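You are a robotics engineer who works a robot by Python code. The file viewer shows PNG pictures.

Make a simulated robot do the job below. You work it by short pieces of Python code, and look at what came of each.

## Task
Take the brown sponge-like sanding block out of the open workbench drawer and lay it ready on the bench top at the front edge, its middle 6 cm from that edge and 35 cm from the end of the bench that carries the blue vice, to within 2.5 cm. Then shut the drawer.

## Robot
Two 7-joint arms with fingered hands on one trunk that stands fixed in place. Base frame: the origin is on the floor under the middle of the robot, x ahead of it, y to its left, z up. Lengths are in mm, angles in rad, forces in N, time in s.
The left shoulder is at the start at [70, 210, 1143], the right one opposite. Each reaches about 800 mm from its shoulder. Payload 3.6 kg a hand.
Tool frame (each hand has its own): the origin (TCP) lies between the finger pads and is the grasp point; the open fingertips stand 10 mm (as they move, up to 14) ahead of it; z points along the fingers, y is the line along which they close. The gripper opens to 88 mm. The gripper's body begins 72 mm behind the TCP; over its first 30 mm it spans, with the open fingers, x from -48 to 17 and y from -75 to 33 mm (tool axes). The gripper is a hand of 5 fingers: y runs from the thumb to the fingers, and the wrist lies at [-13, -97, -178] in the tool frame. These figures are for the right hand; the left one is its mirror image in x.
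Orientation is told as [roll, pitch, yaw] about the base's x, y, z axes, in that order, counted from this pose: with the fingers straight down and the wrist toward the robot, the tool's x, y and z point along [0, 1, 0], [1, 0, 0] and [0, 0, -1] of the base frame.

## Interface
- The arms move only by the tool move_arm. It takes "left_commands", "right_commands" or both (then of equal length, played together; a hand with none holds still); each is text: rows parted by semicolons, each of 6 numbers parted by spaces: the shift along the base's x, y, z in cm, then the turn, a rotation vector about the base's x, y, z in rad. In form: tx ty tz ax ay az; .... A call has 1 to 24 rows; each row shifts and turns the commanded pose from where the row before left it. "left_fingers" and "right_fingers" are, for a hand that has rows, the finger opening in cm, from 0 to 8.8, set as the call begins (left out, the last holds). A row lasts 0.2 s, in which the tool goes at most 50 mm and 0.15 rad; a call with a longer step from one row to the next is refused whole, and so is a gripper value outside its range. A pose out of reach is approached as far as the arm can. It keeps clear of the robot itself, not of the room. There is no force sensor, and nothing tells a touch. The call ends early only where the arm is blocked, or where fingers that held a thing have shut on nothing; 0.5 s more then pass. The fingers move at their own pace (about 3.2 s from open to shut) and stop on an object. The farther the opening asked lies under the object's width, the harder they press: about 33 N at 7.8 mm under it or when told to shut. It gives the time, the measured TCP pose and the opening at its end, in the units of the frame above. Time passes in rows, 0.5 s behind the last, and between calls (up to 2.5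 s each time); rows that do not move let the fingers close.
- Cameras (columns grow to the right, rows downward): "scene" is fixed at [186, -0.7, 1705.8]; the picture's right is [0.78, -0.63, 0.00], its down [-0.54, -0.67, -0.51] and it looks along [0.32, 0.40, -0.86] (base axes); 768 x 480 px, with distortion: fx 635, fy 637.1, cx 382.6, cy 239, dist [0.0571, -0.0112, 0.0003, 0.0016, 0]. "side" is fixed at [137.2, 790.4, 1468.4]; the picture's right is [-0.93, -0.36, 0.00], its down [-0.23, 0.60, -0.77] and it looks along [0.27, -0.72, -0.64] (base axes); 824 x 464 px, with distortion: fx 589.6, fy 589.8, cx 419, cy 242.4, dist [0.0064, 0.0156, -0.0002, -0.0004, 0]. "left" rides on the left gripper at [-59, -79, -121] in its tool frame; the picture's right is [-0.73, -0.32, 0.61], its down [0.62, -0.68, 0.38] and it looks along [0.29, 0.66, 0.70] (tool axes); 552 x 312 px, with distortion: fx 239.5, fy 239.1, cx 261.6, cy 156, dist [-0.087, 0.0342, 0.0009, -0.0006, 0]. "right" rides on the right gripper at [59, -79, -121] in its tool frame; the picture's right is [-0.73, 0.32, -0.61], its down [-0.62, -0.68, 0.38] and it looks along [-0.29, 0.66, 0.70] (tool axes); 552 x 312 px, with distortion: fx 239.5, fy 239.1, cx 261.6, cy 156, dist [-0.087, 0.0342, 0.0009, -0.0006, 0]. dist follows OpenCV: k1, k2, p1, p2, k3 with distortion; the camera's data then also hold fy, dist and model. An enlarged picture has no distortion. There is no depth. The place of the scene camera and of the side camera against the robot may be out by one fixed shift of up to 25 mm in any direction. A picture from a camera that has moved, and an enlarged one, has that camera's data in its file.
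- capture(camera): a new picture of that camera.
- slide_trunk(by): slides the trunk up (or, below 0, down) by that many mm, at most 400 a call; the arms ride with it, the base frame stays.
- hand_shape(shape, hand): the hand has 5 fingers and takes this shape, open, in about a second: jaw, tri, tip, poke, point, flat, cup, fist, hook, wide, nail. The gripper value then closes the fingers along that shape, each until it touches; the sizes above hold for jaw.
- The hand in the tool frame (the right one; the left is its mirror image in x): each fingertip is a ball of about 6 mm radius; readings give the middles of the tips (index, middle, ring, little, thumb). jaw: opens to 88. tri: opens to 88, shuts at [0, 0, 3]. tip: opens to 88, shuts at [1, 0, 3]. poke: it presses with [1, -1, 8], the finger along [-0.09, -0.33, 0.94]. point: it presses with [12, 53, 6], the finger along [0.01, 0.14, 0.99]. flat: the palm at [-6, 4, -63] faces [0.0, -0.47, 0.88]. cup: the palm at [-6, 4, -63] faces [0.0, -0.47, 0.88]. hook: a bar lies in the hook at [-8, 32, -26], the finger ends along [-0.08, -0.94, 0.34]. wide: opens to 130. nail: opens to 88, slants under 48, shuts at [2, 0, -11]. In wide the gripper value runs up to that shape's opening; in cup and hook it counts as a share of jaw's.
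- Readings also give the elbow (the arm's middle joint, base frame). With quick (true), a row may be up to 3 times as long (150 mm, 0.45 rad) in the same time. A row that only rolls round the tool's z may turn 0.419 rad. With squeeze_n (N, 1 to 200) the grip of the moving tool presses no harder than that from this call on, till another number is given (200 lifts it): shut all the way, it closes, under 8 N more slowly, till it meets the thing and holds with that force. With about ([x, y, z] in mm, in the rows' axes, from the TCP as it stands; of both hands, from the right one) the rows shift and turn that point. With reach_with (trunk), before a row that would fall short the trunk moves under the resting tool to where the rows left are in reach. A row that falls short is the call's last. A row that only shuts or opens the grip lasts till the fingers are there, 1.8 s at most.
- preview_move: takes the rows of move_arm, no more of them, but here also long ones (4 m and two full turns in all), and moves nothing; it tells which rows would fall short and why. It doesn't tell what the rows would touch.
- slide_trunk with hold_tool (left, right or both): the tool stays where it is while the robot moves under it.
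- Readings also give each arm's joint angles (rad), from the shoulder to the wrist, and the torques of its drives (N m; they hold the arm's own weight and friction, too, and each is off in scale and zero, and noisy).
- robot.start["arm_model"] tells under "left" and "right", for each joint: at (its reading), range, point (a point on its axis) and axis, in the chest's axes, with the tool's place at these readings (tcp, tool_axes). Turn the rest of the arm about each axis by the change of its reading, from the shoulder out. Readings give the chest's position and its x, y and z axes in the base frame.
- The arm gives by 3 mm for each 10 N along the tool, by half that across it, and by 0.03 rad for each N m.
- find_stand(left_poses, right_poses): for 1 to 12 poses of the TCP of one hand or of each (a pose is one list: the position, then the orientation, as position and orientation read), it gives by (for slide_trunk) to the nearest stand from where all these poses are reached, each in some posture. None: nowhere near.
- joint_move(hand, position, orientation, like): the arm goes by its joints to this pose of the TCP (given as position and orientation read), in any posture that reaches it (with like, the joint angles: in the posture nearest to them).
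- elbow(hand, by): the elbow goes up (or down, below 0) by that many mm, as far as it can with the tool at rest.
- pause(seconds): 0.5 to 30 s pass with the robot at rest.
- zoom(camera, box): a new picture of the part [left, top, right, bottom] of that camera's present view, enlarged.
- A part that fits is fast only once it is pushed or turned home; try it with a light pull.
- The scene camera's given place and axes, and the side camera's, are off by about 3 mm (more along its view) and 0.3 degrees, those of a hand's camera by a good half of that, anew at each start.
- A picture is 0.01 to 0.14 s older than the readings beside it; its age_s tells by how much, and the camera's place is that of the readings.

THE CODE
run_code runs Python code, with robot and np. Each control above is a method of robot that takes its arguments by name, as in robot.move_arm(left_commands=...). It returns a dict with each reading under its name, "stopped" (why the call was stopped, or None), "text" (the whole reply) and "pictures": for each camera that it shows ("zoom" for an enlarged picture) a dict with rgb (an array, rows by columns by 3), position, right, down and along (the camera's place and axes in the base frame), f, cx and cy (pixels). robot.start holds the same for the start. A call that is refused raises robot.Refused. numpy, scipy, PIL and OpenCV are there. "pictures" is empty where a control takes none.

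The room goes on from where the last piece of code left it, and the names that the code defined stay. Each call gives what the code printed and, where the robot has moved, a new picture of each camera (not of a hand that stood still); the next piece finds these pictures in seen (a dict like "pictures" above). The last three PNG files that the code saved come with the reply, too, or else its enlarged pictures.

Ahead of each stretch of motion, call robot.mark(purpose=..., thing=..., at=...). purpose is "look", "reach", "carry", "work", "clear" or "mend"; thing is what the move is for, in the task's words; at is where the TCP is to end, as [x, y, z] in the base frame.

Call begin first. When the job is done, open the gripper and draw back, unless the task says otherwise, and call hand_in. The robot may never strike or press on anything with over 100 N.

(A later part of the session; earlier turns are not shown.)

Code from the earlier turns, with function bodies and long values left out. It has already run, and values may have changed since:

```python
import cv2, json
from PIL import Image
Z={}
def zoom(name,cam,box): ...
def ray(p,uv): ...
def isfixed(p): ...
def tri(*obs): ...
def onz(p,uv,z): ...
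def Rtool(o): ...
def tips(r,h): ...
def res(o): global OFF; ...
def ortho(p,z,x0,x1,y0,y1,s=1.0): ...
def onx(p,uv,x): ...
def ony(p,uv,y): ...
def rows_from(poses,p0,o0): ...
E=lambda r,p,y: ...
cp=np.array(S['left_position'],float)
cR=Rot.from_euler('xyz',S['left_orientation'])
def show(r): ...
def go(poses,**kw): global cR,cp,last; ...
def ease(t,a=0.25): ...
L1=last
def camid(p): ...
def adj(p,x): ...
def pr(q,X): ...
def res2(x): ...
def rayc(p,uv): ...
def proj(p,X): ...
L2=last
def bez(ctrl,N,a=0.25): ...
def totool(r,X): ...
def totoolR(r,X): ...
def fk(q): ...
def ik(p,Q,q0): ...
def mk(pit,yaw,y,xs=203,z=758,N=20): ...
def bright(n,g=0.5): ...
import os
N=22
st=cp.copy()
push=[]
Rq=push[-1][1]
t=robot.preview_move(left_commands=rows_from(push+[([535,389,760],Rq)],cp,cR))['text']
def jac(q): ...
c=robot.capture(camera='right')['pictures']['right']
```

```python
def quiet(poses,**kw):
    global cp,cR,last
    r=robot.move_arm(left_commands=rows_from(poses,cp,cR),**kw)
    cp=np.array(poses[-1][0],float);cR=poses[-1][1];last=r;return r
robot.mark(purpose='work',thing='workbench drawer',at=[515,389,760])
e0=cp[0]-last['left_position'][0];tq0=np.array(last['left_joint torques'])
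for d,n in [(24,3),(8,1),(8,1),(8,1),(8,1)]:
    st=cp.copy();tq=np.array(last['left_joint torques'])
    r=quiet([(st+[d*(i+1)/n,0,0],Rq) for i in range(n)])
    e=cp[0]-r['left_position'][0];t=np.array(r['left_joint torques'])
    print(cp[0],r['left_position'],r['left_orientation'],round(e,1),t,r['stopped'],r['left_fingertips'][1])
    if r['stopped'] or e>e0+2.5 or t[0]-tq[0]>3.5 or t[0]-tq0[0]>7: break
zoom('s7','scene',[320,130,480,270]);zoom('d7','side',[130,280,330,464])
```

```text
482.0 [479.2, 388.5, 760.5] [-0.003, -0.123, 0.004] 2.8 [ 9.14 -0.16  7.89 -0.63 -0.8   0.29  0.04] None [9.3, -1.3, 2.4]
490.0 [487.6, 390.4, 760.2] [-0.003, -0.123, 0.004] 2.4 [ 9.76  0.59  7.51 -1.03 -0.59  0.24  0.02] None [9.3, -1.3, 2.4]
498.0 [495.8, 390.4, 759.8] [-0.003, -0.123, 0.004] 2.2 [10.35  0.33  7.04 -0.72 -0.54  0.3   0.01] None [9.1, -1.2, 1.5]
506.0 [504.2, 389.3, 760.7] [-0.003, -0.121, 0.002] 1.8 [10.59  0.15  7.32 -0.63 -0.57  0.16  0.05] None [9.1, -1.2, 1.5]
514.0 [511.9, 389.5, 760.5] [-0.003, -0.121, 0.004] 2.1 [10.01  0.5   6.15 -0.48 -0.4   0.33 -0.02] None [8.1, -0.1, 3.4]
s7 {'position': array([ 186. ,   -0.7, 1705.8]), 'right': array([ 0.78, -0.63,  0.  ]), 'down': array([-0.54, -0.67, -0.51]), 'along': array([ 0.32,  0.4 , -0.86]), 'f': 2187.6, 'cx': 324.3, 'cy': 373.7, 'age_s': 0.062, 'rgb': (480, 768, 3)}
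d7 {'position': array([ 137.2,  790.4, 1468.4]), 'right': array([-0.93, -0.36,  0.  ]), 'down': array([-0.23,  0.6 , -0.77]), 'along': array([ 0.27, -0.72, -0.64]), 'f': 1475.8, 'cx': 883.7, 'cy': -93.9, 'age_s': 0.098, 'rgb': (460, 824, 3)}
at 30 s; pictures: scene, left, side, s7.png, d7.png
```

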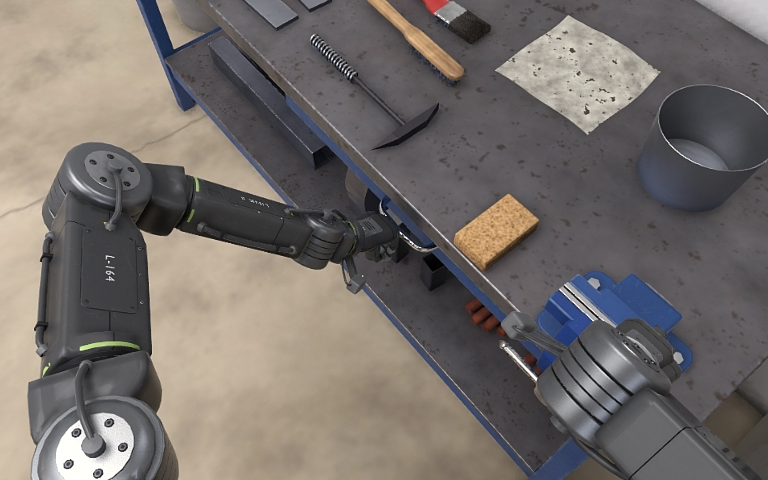

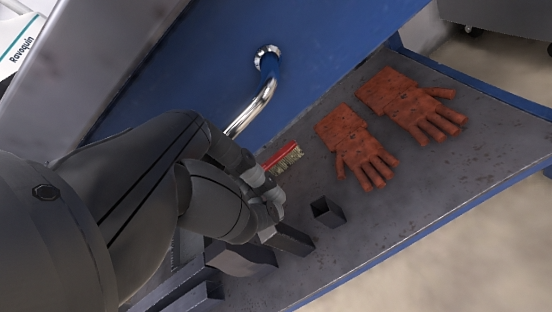

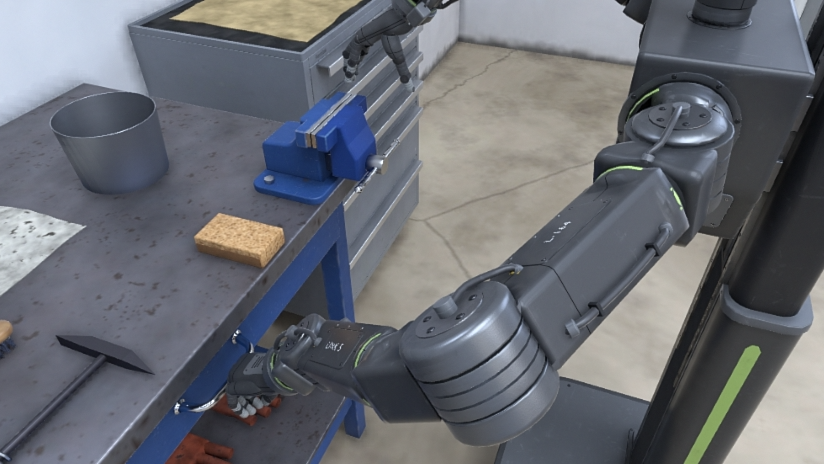

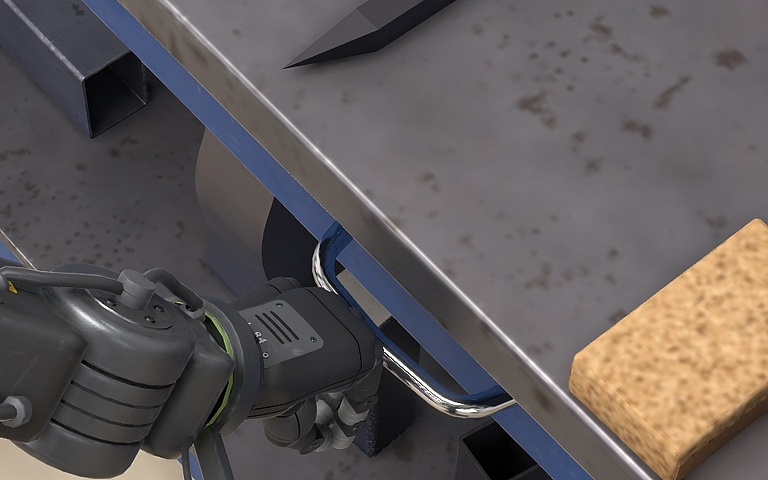

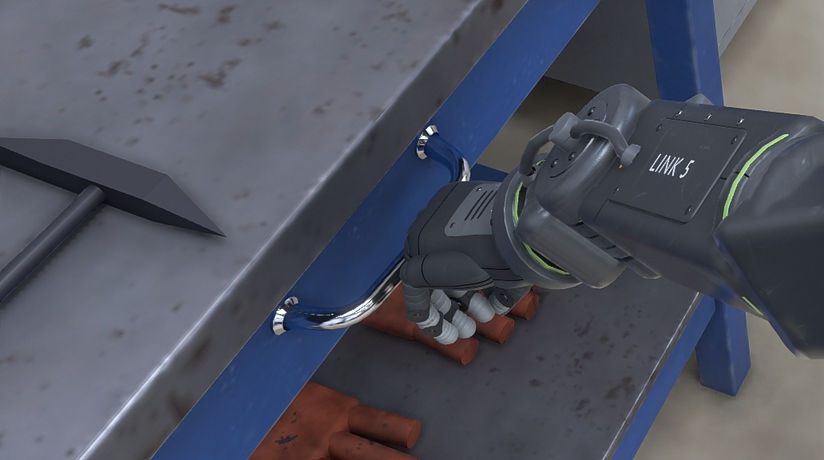

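```python
print('base',onz(Z['d7'],(427,141),800),onz(Z['d7'],(284,315),800))
def hx(ref=Z['d7']):
    p=robot.zoom(camera='side',box=[130,280,330,464])['pictures']['zoom']
    tpl=ref['rgb'][305:335,305:360];m=cv2.matchTemplate(p['rgb'][270:360,230:400],tpl,cv2.TM_CCOEFF_NORMED)
    _,v,_,l=cv2.minMaxLoc(m)
    return round(onz(p,(l[0]+230+27,l[1]+270+15),800)[0]-onz(p,(332,320),800)[0],1),round(v,2)
e0=cp[0]-last['left_position'][0];tq0=np.array(last['left_joint torques']);h0=0
for d in [7,7,7,7]:
    st=cp.copy();tq=np.array(last['left_joint torques'])
    r=quiet([(st+[d,0,0],Rq)])
    e=cp[0]-r['left_position'][0];t=np.array(r['left_joint torques']);h,v=hx()
    print(cp[0],r['left_position'],r['left_orientation'],round(e,1),t,r['stopped'],r['left_fingertips'][1],h,v)
    if r['stopped'] or e>e0+2.5 or t[0]-tq[0]>3.5 or t[0]-tq0[0]>6 or h-h0<4: break
    h0=h
zoom('d8','side',[130,280,330,464]);zoom('d8r','side',[290,180,390,300]);zoom('s8l','scene',[255,70,335,150])
```

```text
base [586.56 331.55 800.  ] [587.49 460.08 800.  ]
521.0 [519.6, 389.7, 760.7] [-0.002, -0.117, 0.002] 1.4 [ 9.08  1.3   5.03 -0.29 -0.21  0.28 -0.02] None [9.7, 1.1, 2.5] 15.8 0.93
528.0 [526.3, 389.6, 760.3] [-0.003, -0.115, -0.001] 1.7 [ 9.47  1.03  5.23 -0.75 -0.21  0.26  0.  ] None [9.7, 1.1, 2.5] 15.8 0.93
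d8 {'position': array([ 137.2,  790.4, 1468.4]), 'right': array([-0.93, -0.36,  0.  ]), 'down': array([-0.23,  0.6 , -0.77]), 'along': array([ 0.27, -0.72, -0.64]), 'f': 1475.8, 'cx': 883.7, 'cy': -93.9, 'age_s': 0.054, 'rgb': (460, 824, 3)}
d8r {'position': array([ 137.2,  790.4, 1468.4]), 'right': array([-0.93, -0.36,  0.  ]), 'down': array([-0.23,  0.6 , -0.77]), 'along': array([ 0.27, -0.72, -0.64]), 'f': 2260.7, 'cx': 714.7, 'cy': 239.0, 'age_s': 0.054, 'rgb': (460, 824, 3)}
s8l {'position': array([ 186. ,   -0.7, 1705.8]), 'right': array([ 0.78, -0.63,  0.  ]), 'down': array([-0.54, -0.67, -0.51]), 'along': array([ 0.32,  0.4 , -0.86]), 'f': 3842.6, 'cx': 912.9, 'cy': 1015.2, 'age_s': 0.085, 'rgb': (480, 768, 3)}
at 31 s; pictures: scene, left, side, d8.png, d8r.png, s8l.png
```

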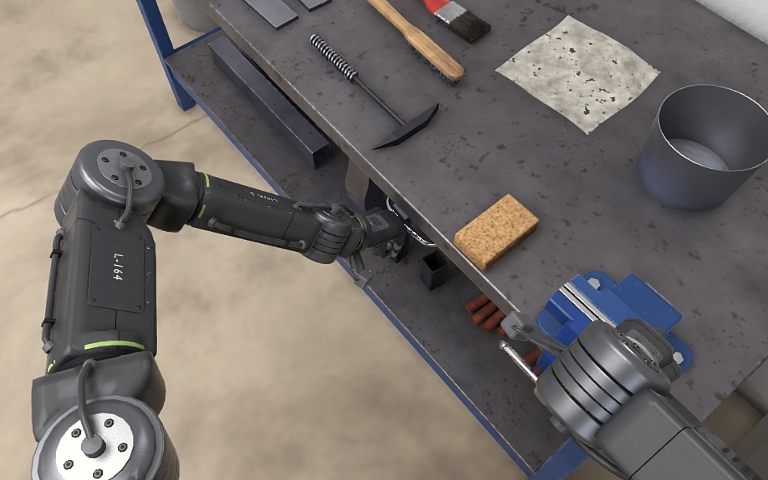

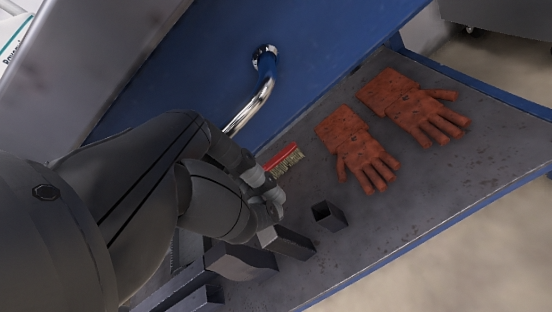

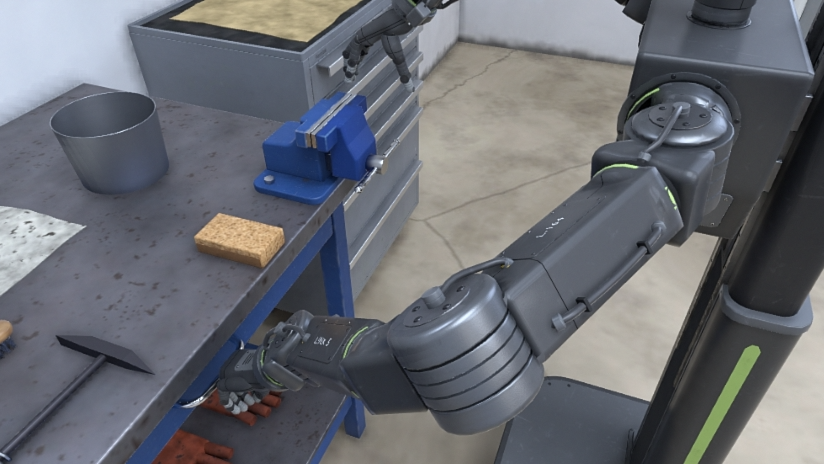

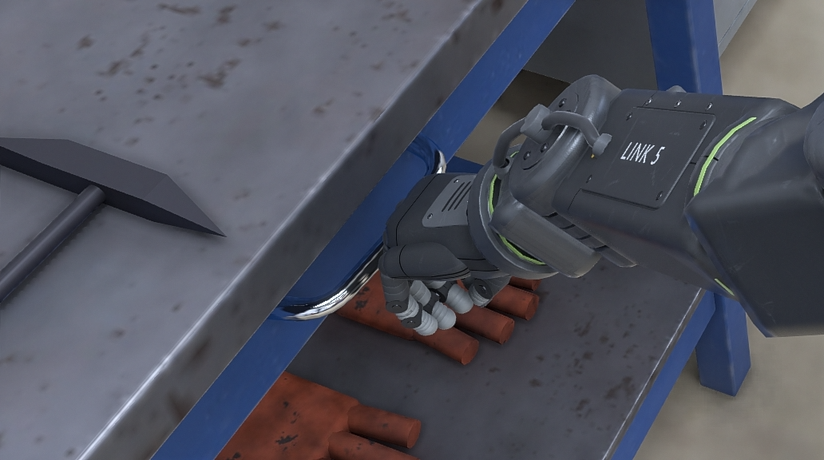

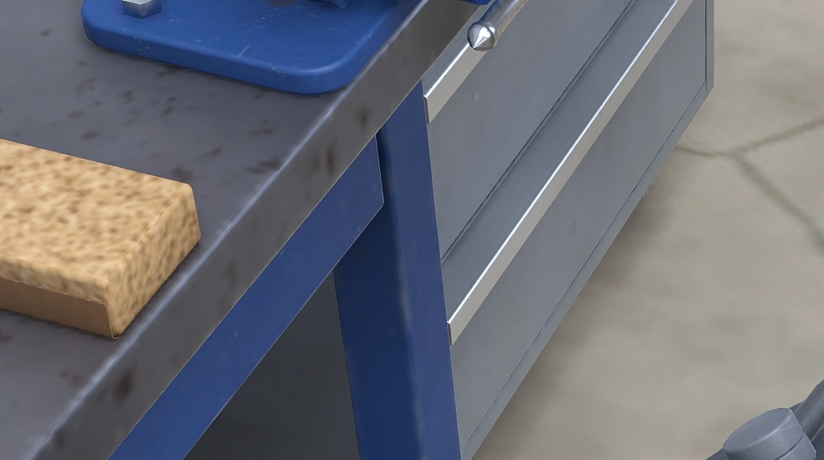

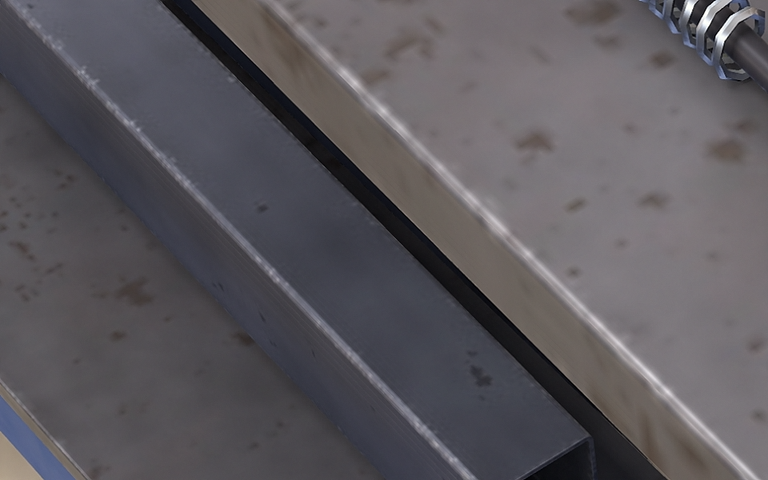

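```python
c0=onx(Z['d6r'],(478,236),529.5);print('corner before',c0)
print('corner now',onz(Z['d8r'],(383,204),c0[2]),'leg edges',ony(Z['d8r'],(400,250),-15),ony(Z['d8r'],(440,260),-55))
robot.mark(purpose='work',thing='workbench drawer',at=[533,389,760])
r=quiet([(cp+[6,0,0],Rq)])
print(cp[0],r['left_position'],r['left_orientation'],r['left_joint torques'],r['stopped'],r['left_fingertips'],hx())
```

```text
corner before [529.5    6.65 743.64]
corner now [603.17   7.76 743.64] leg edges [610.76 -15.   692.64] [610.9  -55.   653.43]
534.0 [529.5, 389.0, 760.7] [-0.002, -0.121, 0.002] [11.4, 0.54, 7.8, -1.83, -0.69, 0.28, 0.09] None [[-4.9, 2.1, 3.2], [10.1, -1.1, 1.9], [22.3, 1.9, 0.6], [35.4, 4.8, -9.8], [-0.4, -4.5, 0.6]] (np.float64(16.3), 0.92)
at 32 s; pictures: scene, left, side, 133_zoom.png
```

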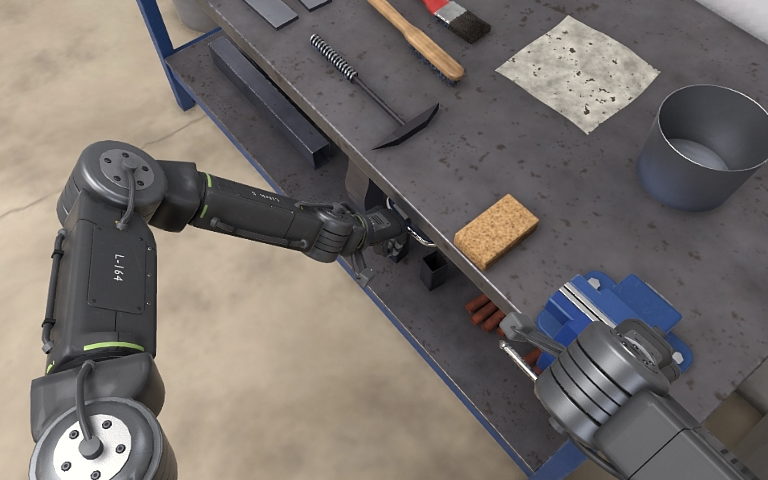

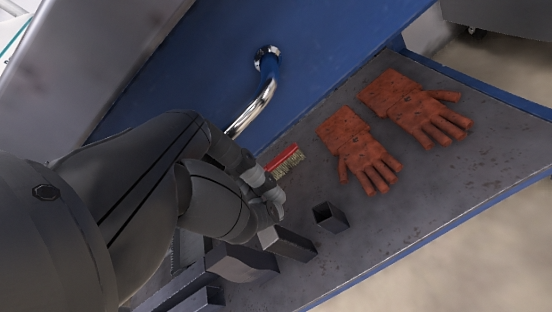

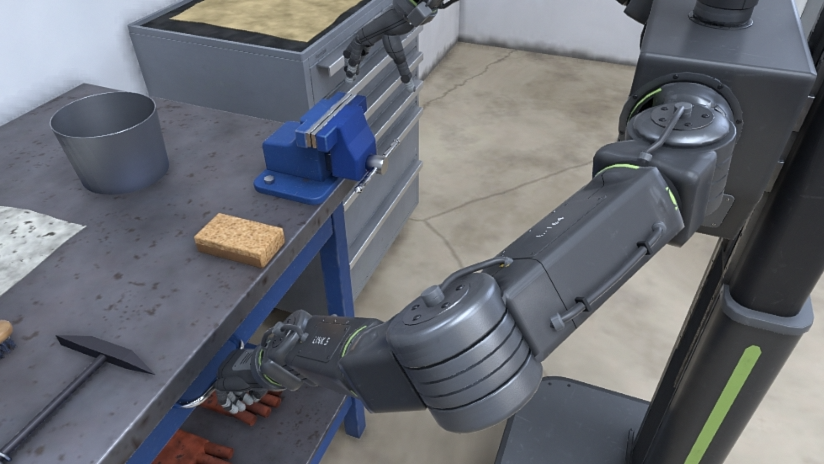

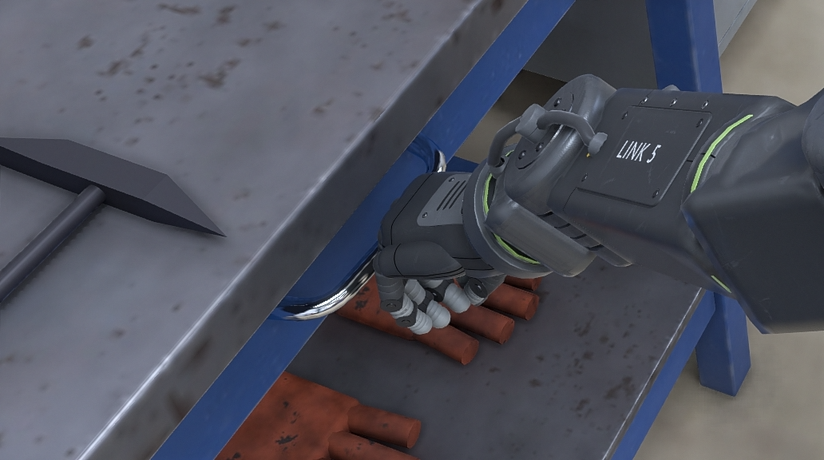

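```python
r=quiet([(cp+[4,0,0],Rq)])
print(cp[0],r['left_position'],r['left_orientation'],r['left_joint torques'],r['stopped'],r['left_fingertips'],hx())
END=np.array([370,400,830.]);N=14
back=[(p,Rq) for p in bez([cp,cp+[-70,0,0],END+[30,-3,-40],END],N,0.15)]
print(robot.preview_move(left_commands=rows_from(back,cp,cR))['text'])
```

```text
538.0 [530.5, 389.5, 761.4] [0.001, -0.131, -0.001] [16.07, 0.04, 11.63, -5.02, -1.27, -0.24, 0.16] None [[-4.9, 2.1, 3.2], [8.8, -4.1, 1.5], [22.3, 1.9, 0.6], [35.4, 4.8, -9.8], [-0.1, -5.1, 2.6]] (np.float64(16.3), 0.92)
every row is in reach
left fingertips at the last pose, as now bent (base frame): [[371.0, 395.0, 828.0], [365.0, 409.0, 829.0], [370.0, 423.0, 831.0], [371.0, 435.0, 841.0], [363.0, 400.0, 828.0]]
at 32 s; pictures: scene, side, 136_zoom.png
```

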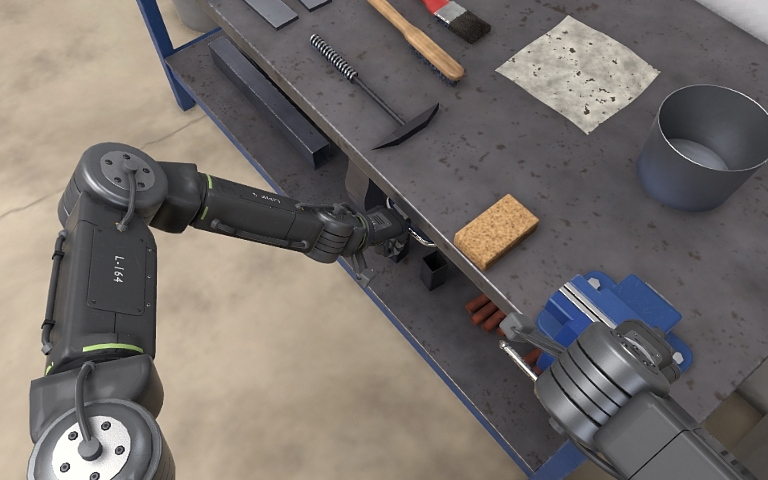

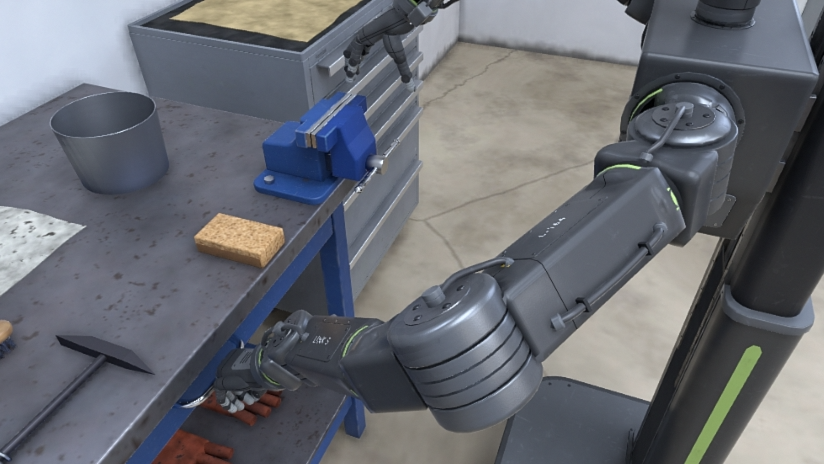

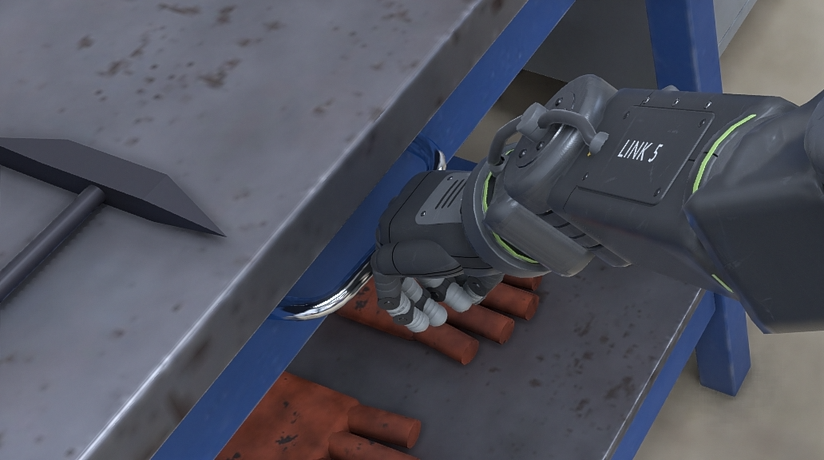

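```python
back=[(p,Rq) for p in bez([cp,cp+[-70,0,0],END+[30,-3,-40],END],14,0.08)]
robot.mark(purpose='clear',thing='workbench drawer',at=END.tolist())
r=go(back,left_fingers=8.8)
print('handle',hx())
zoom('sq2','scene',[440,180,555,280])
a=Z['sq']['rgb'][90:400,200:560];m=cv2.matchTemplate(Z['sq2']['rgb'],a,cv2.TM_CCOEFF_NORMED);print('block shift px',np.array(cv2.minMaxLoc(m)[3])-[200,90])
c=robot.capture(camera='scene')['pictures']['scene']
Image.fromarray(ortho(c,902.6,400,1000,-200,900)).save('o2.png')
```

```text
stopped None
time_s 35.6
left_position [369.2, 401.8, 831.9]
left_orientation [0.0, -0.119, 0.0]
left_finger_gap 82.4
left_fingertips [[-5.2, 45.5, 2.7], [9.1, 50.1, 2.6], [23.1, 49.7, 0.1], [35.8, 48.0, -16.0], [0.3, -51.6, 1.1]]
left_joint angles [1.401, 1.833, -2.002, 2.265, 0.443, -0.524, 1.068]
left_joint torques [1.51, 2.48, 5.21, 1.17, -0.3, 0.34, 0.0]
left_elbow [13.0, 512.2, 1140.2]
right_position [486.6, 10.8, 1072.2]
chest position [2.0, 0.7, 1142.7]
handle (np.float64(16.3), 0.92)
sq2 {'position': array([ 186. ,   -0.7, 1705.8]), 'right': array([ 0.78, -0.63,  0.  ]), 'down': array([-0.54, -0.67, -0.51]), 'along': array([ 0.32,  0.4 , -0.86]), 'f': 3063.0, 'cx': -167.8, 'cy': 283.2, 'age_s': 0.054, 'rgb': (480, 768, 3)}
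block shift px [0 0]
at 36 s; pictures: scene, left, side, sq2.png, o2.png
```

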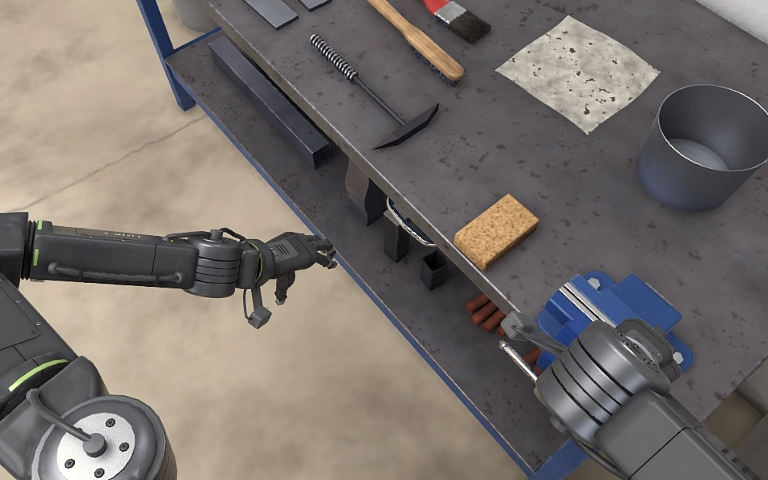

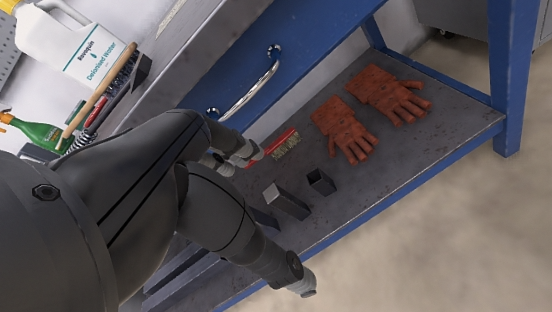

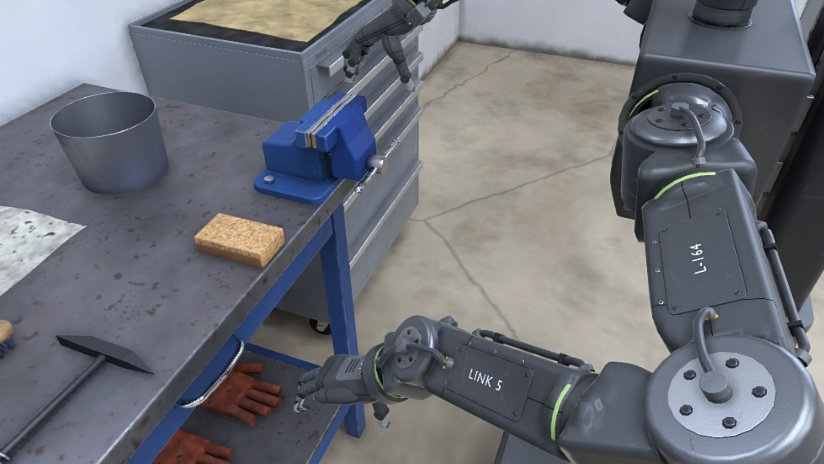

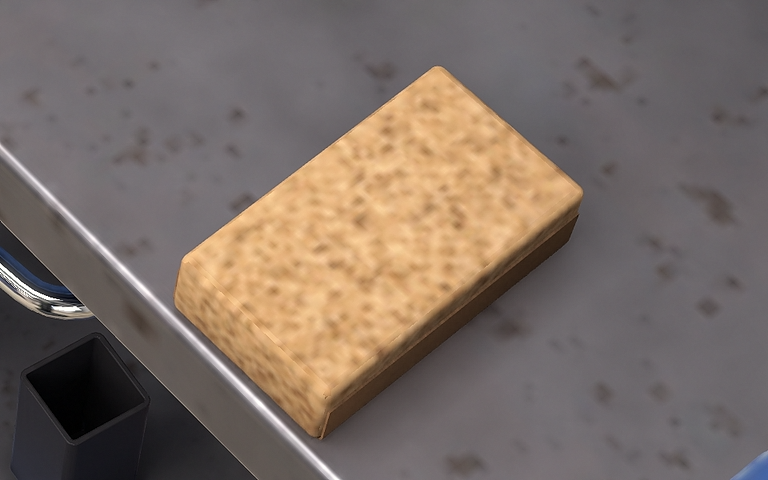

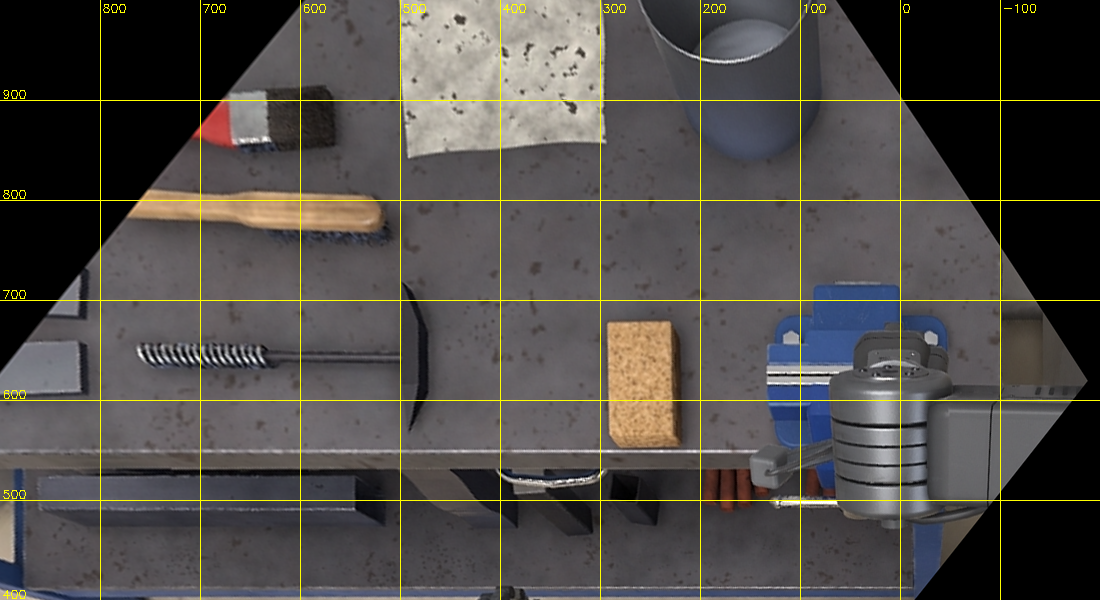

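Request:
hand_in()

```text
Handed in.
```

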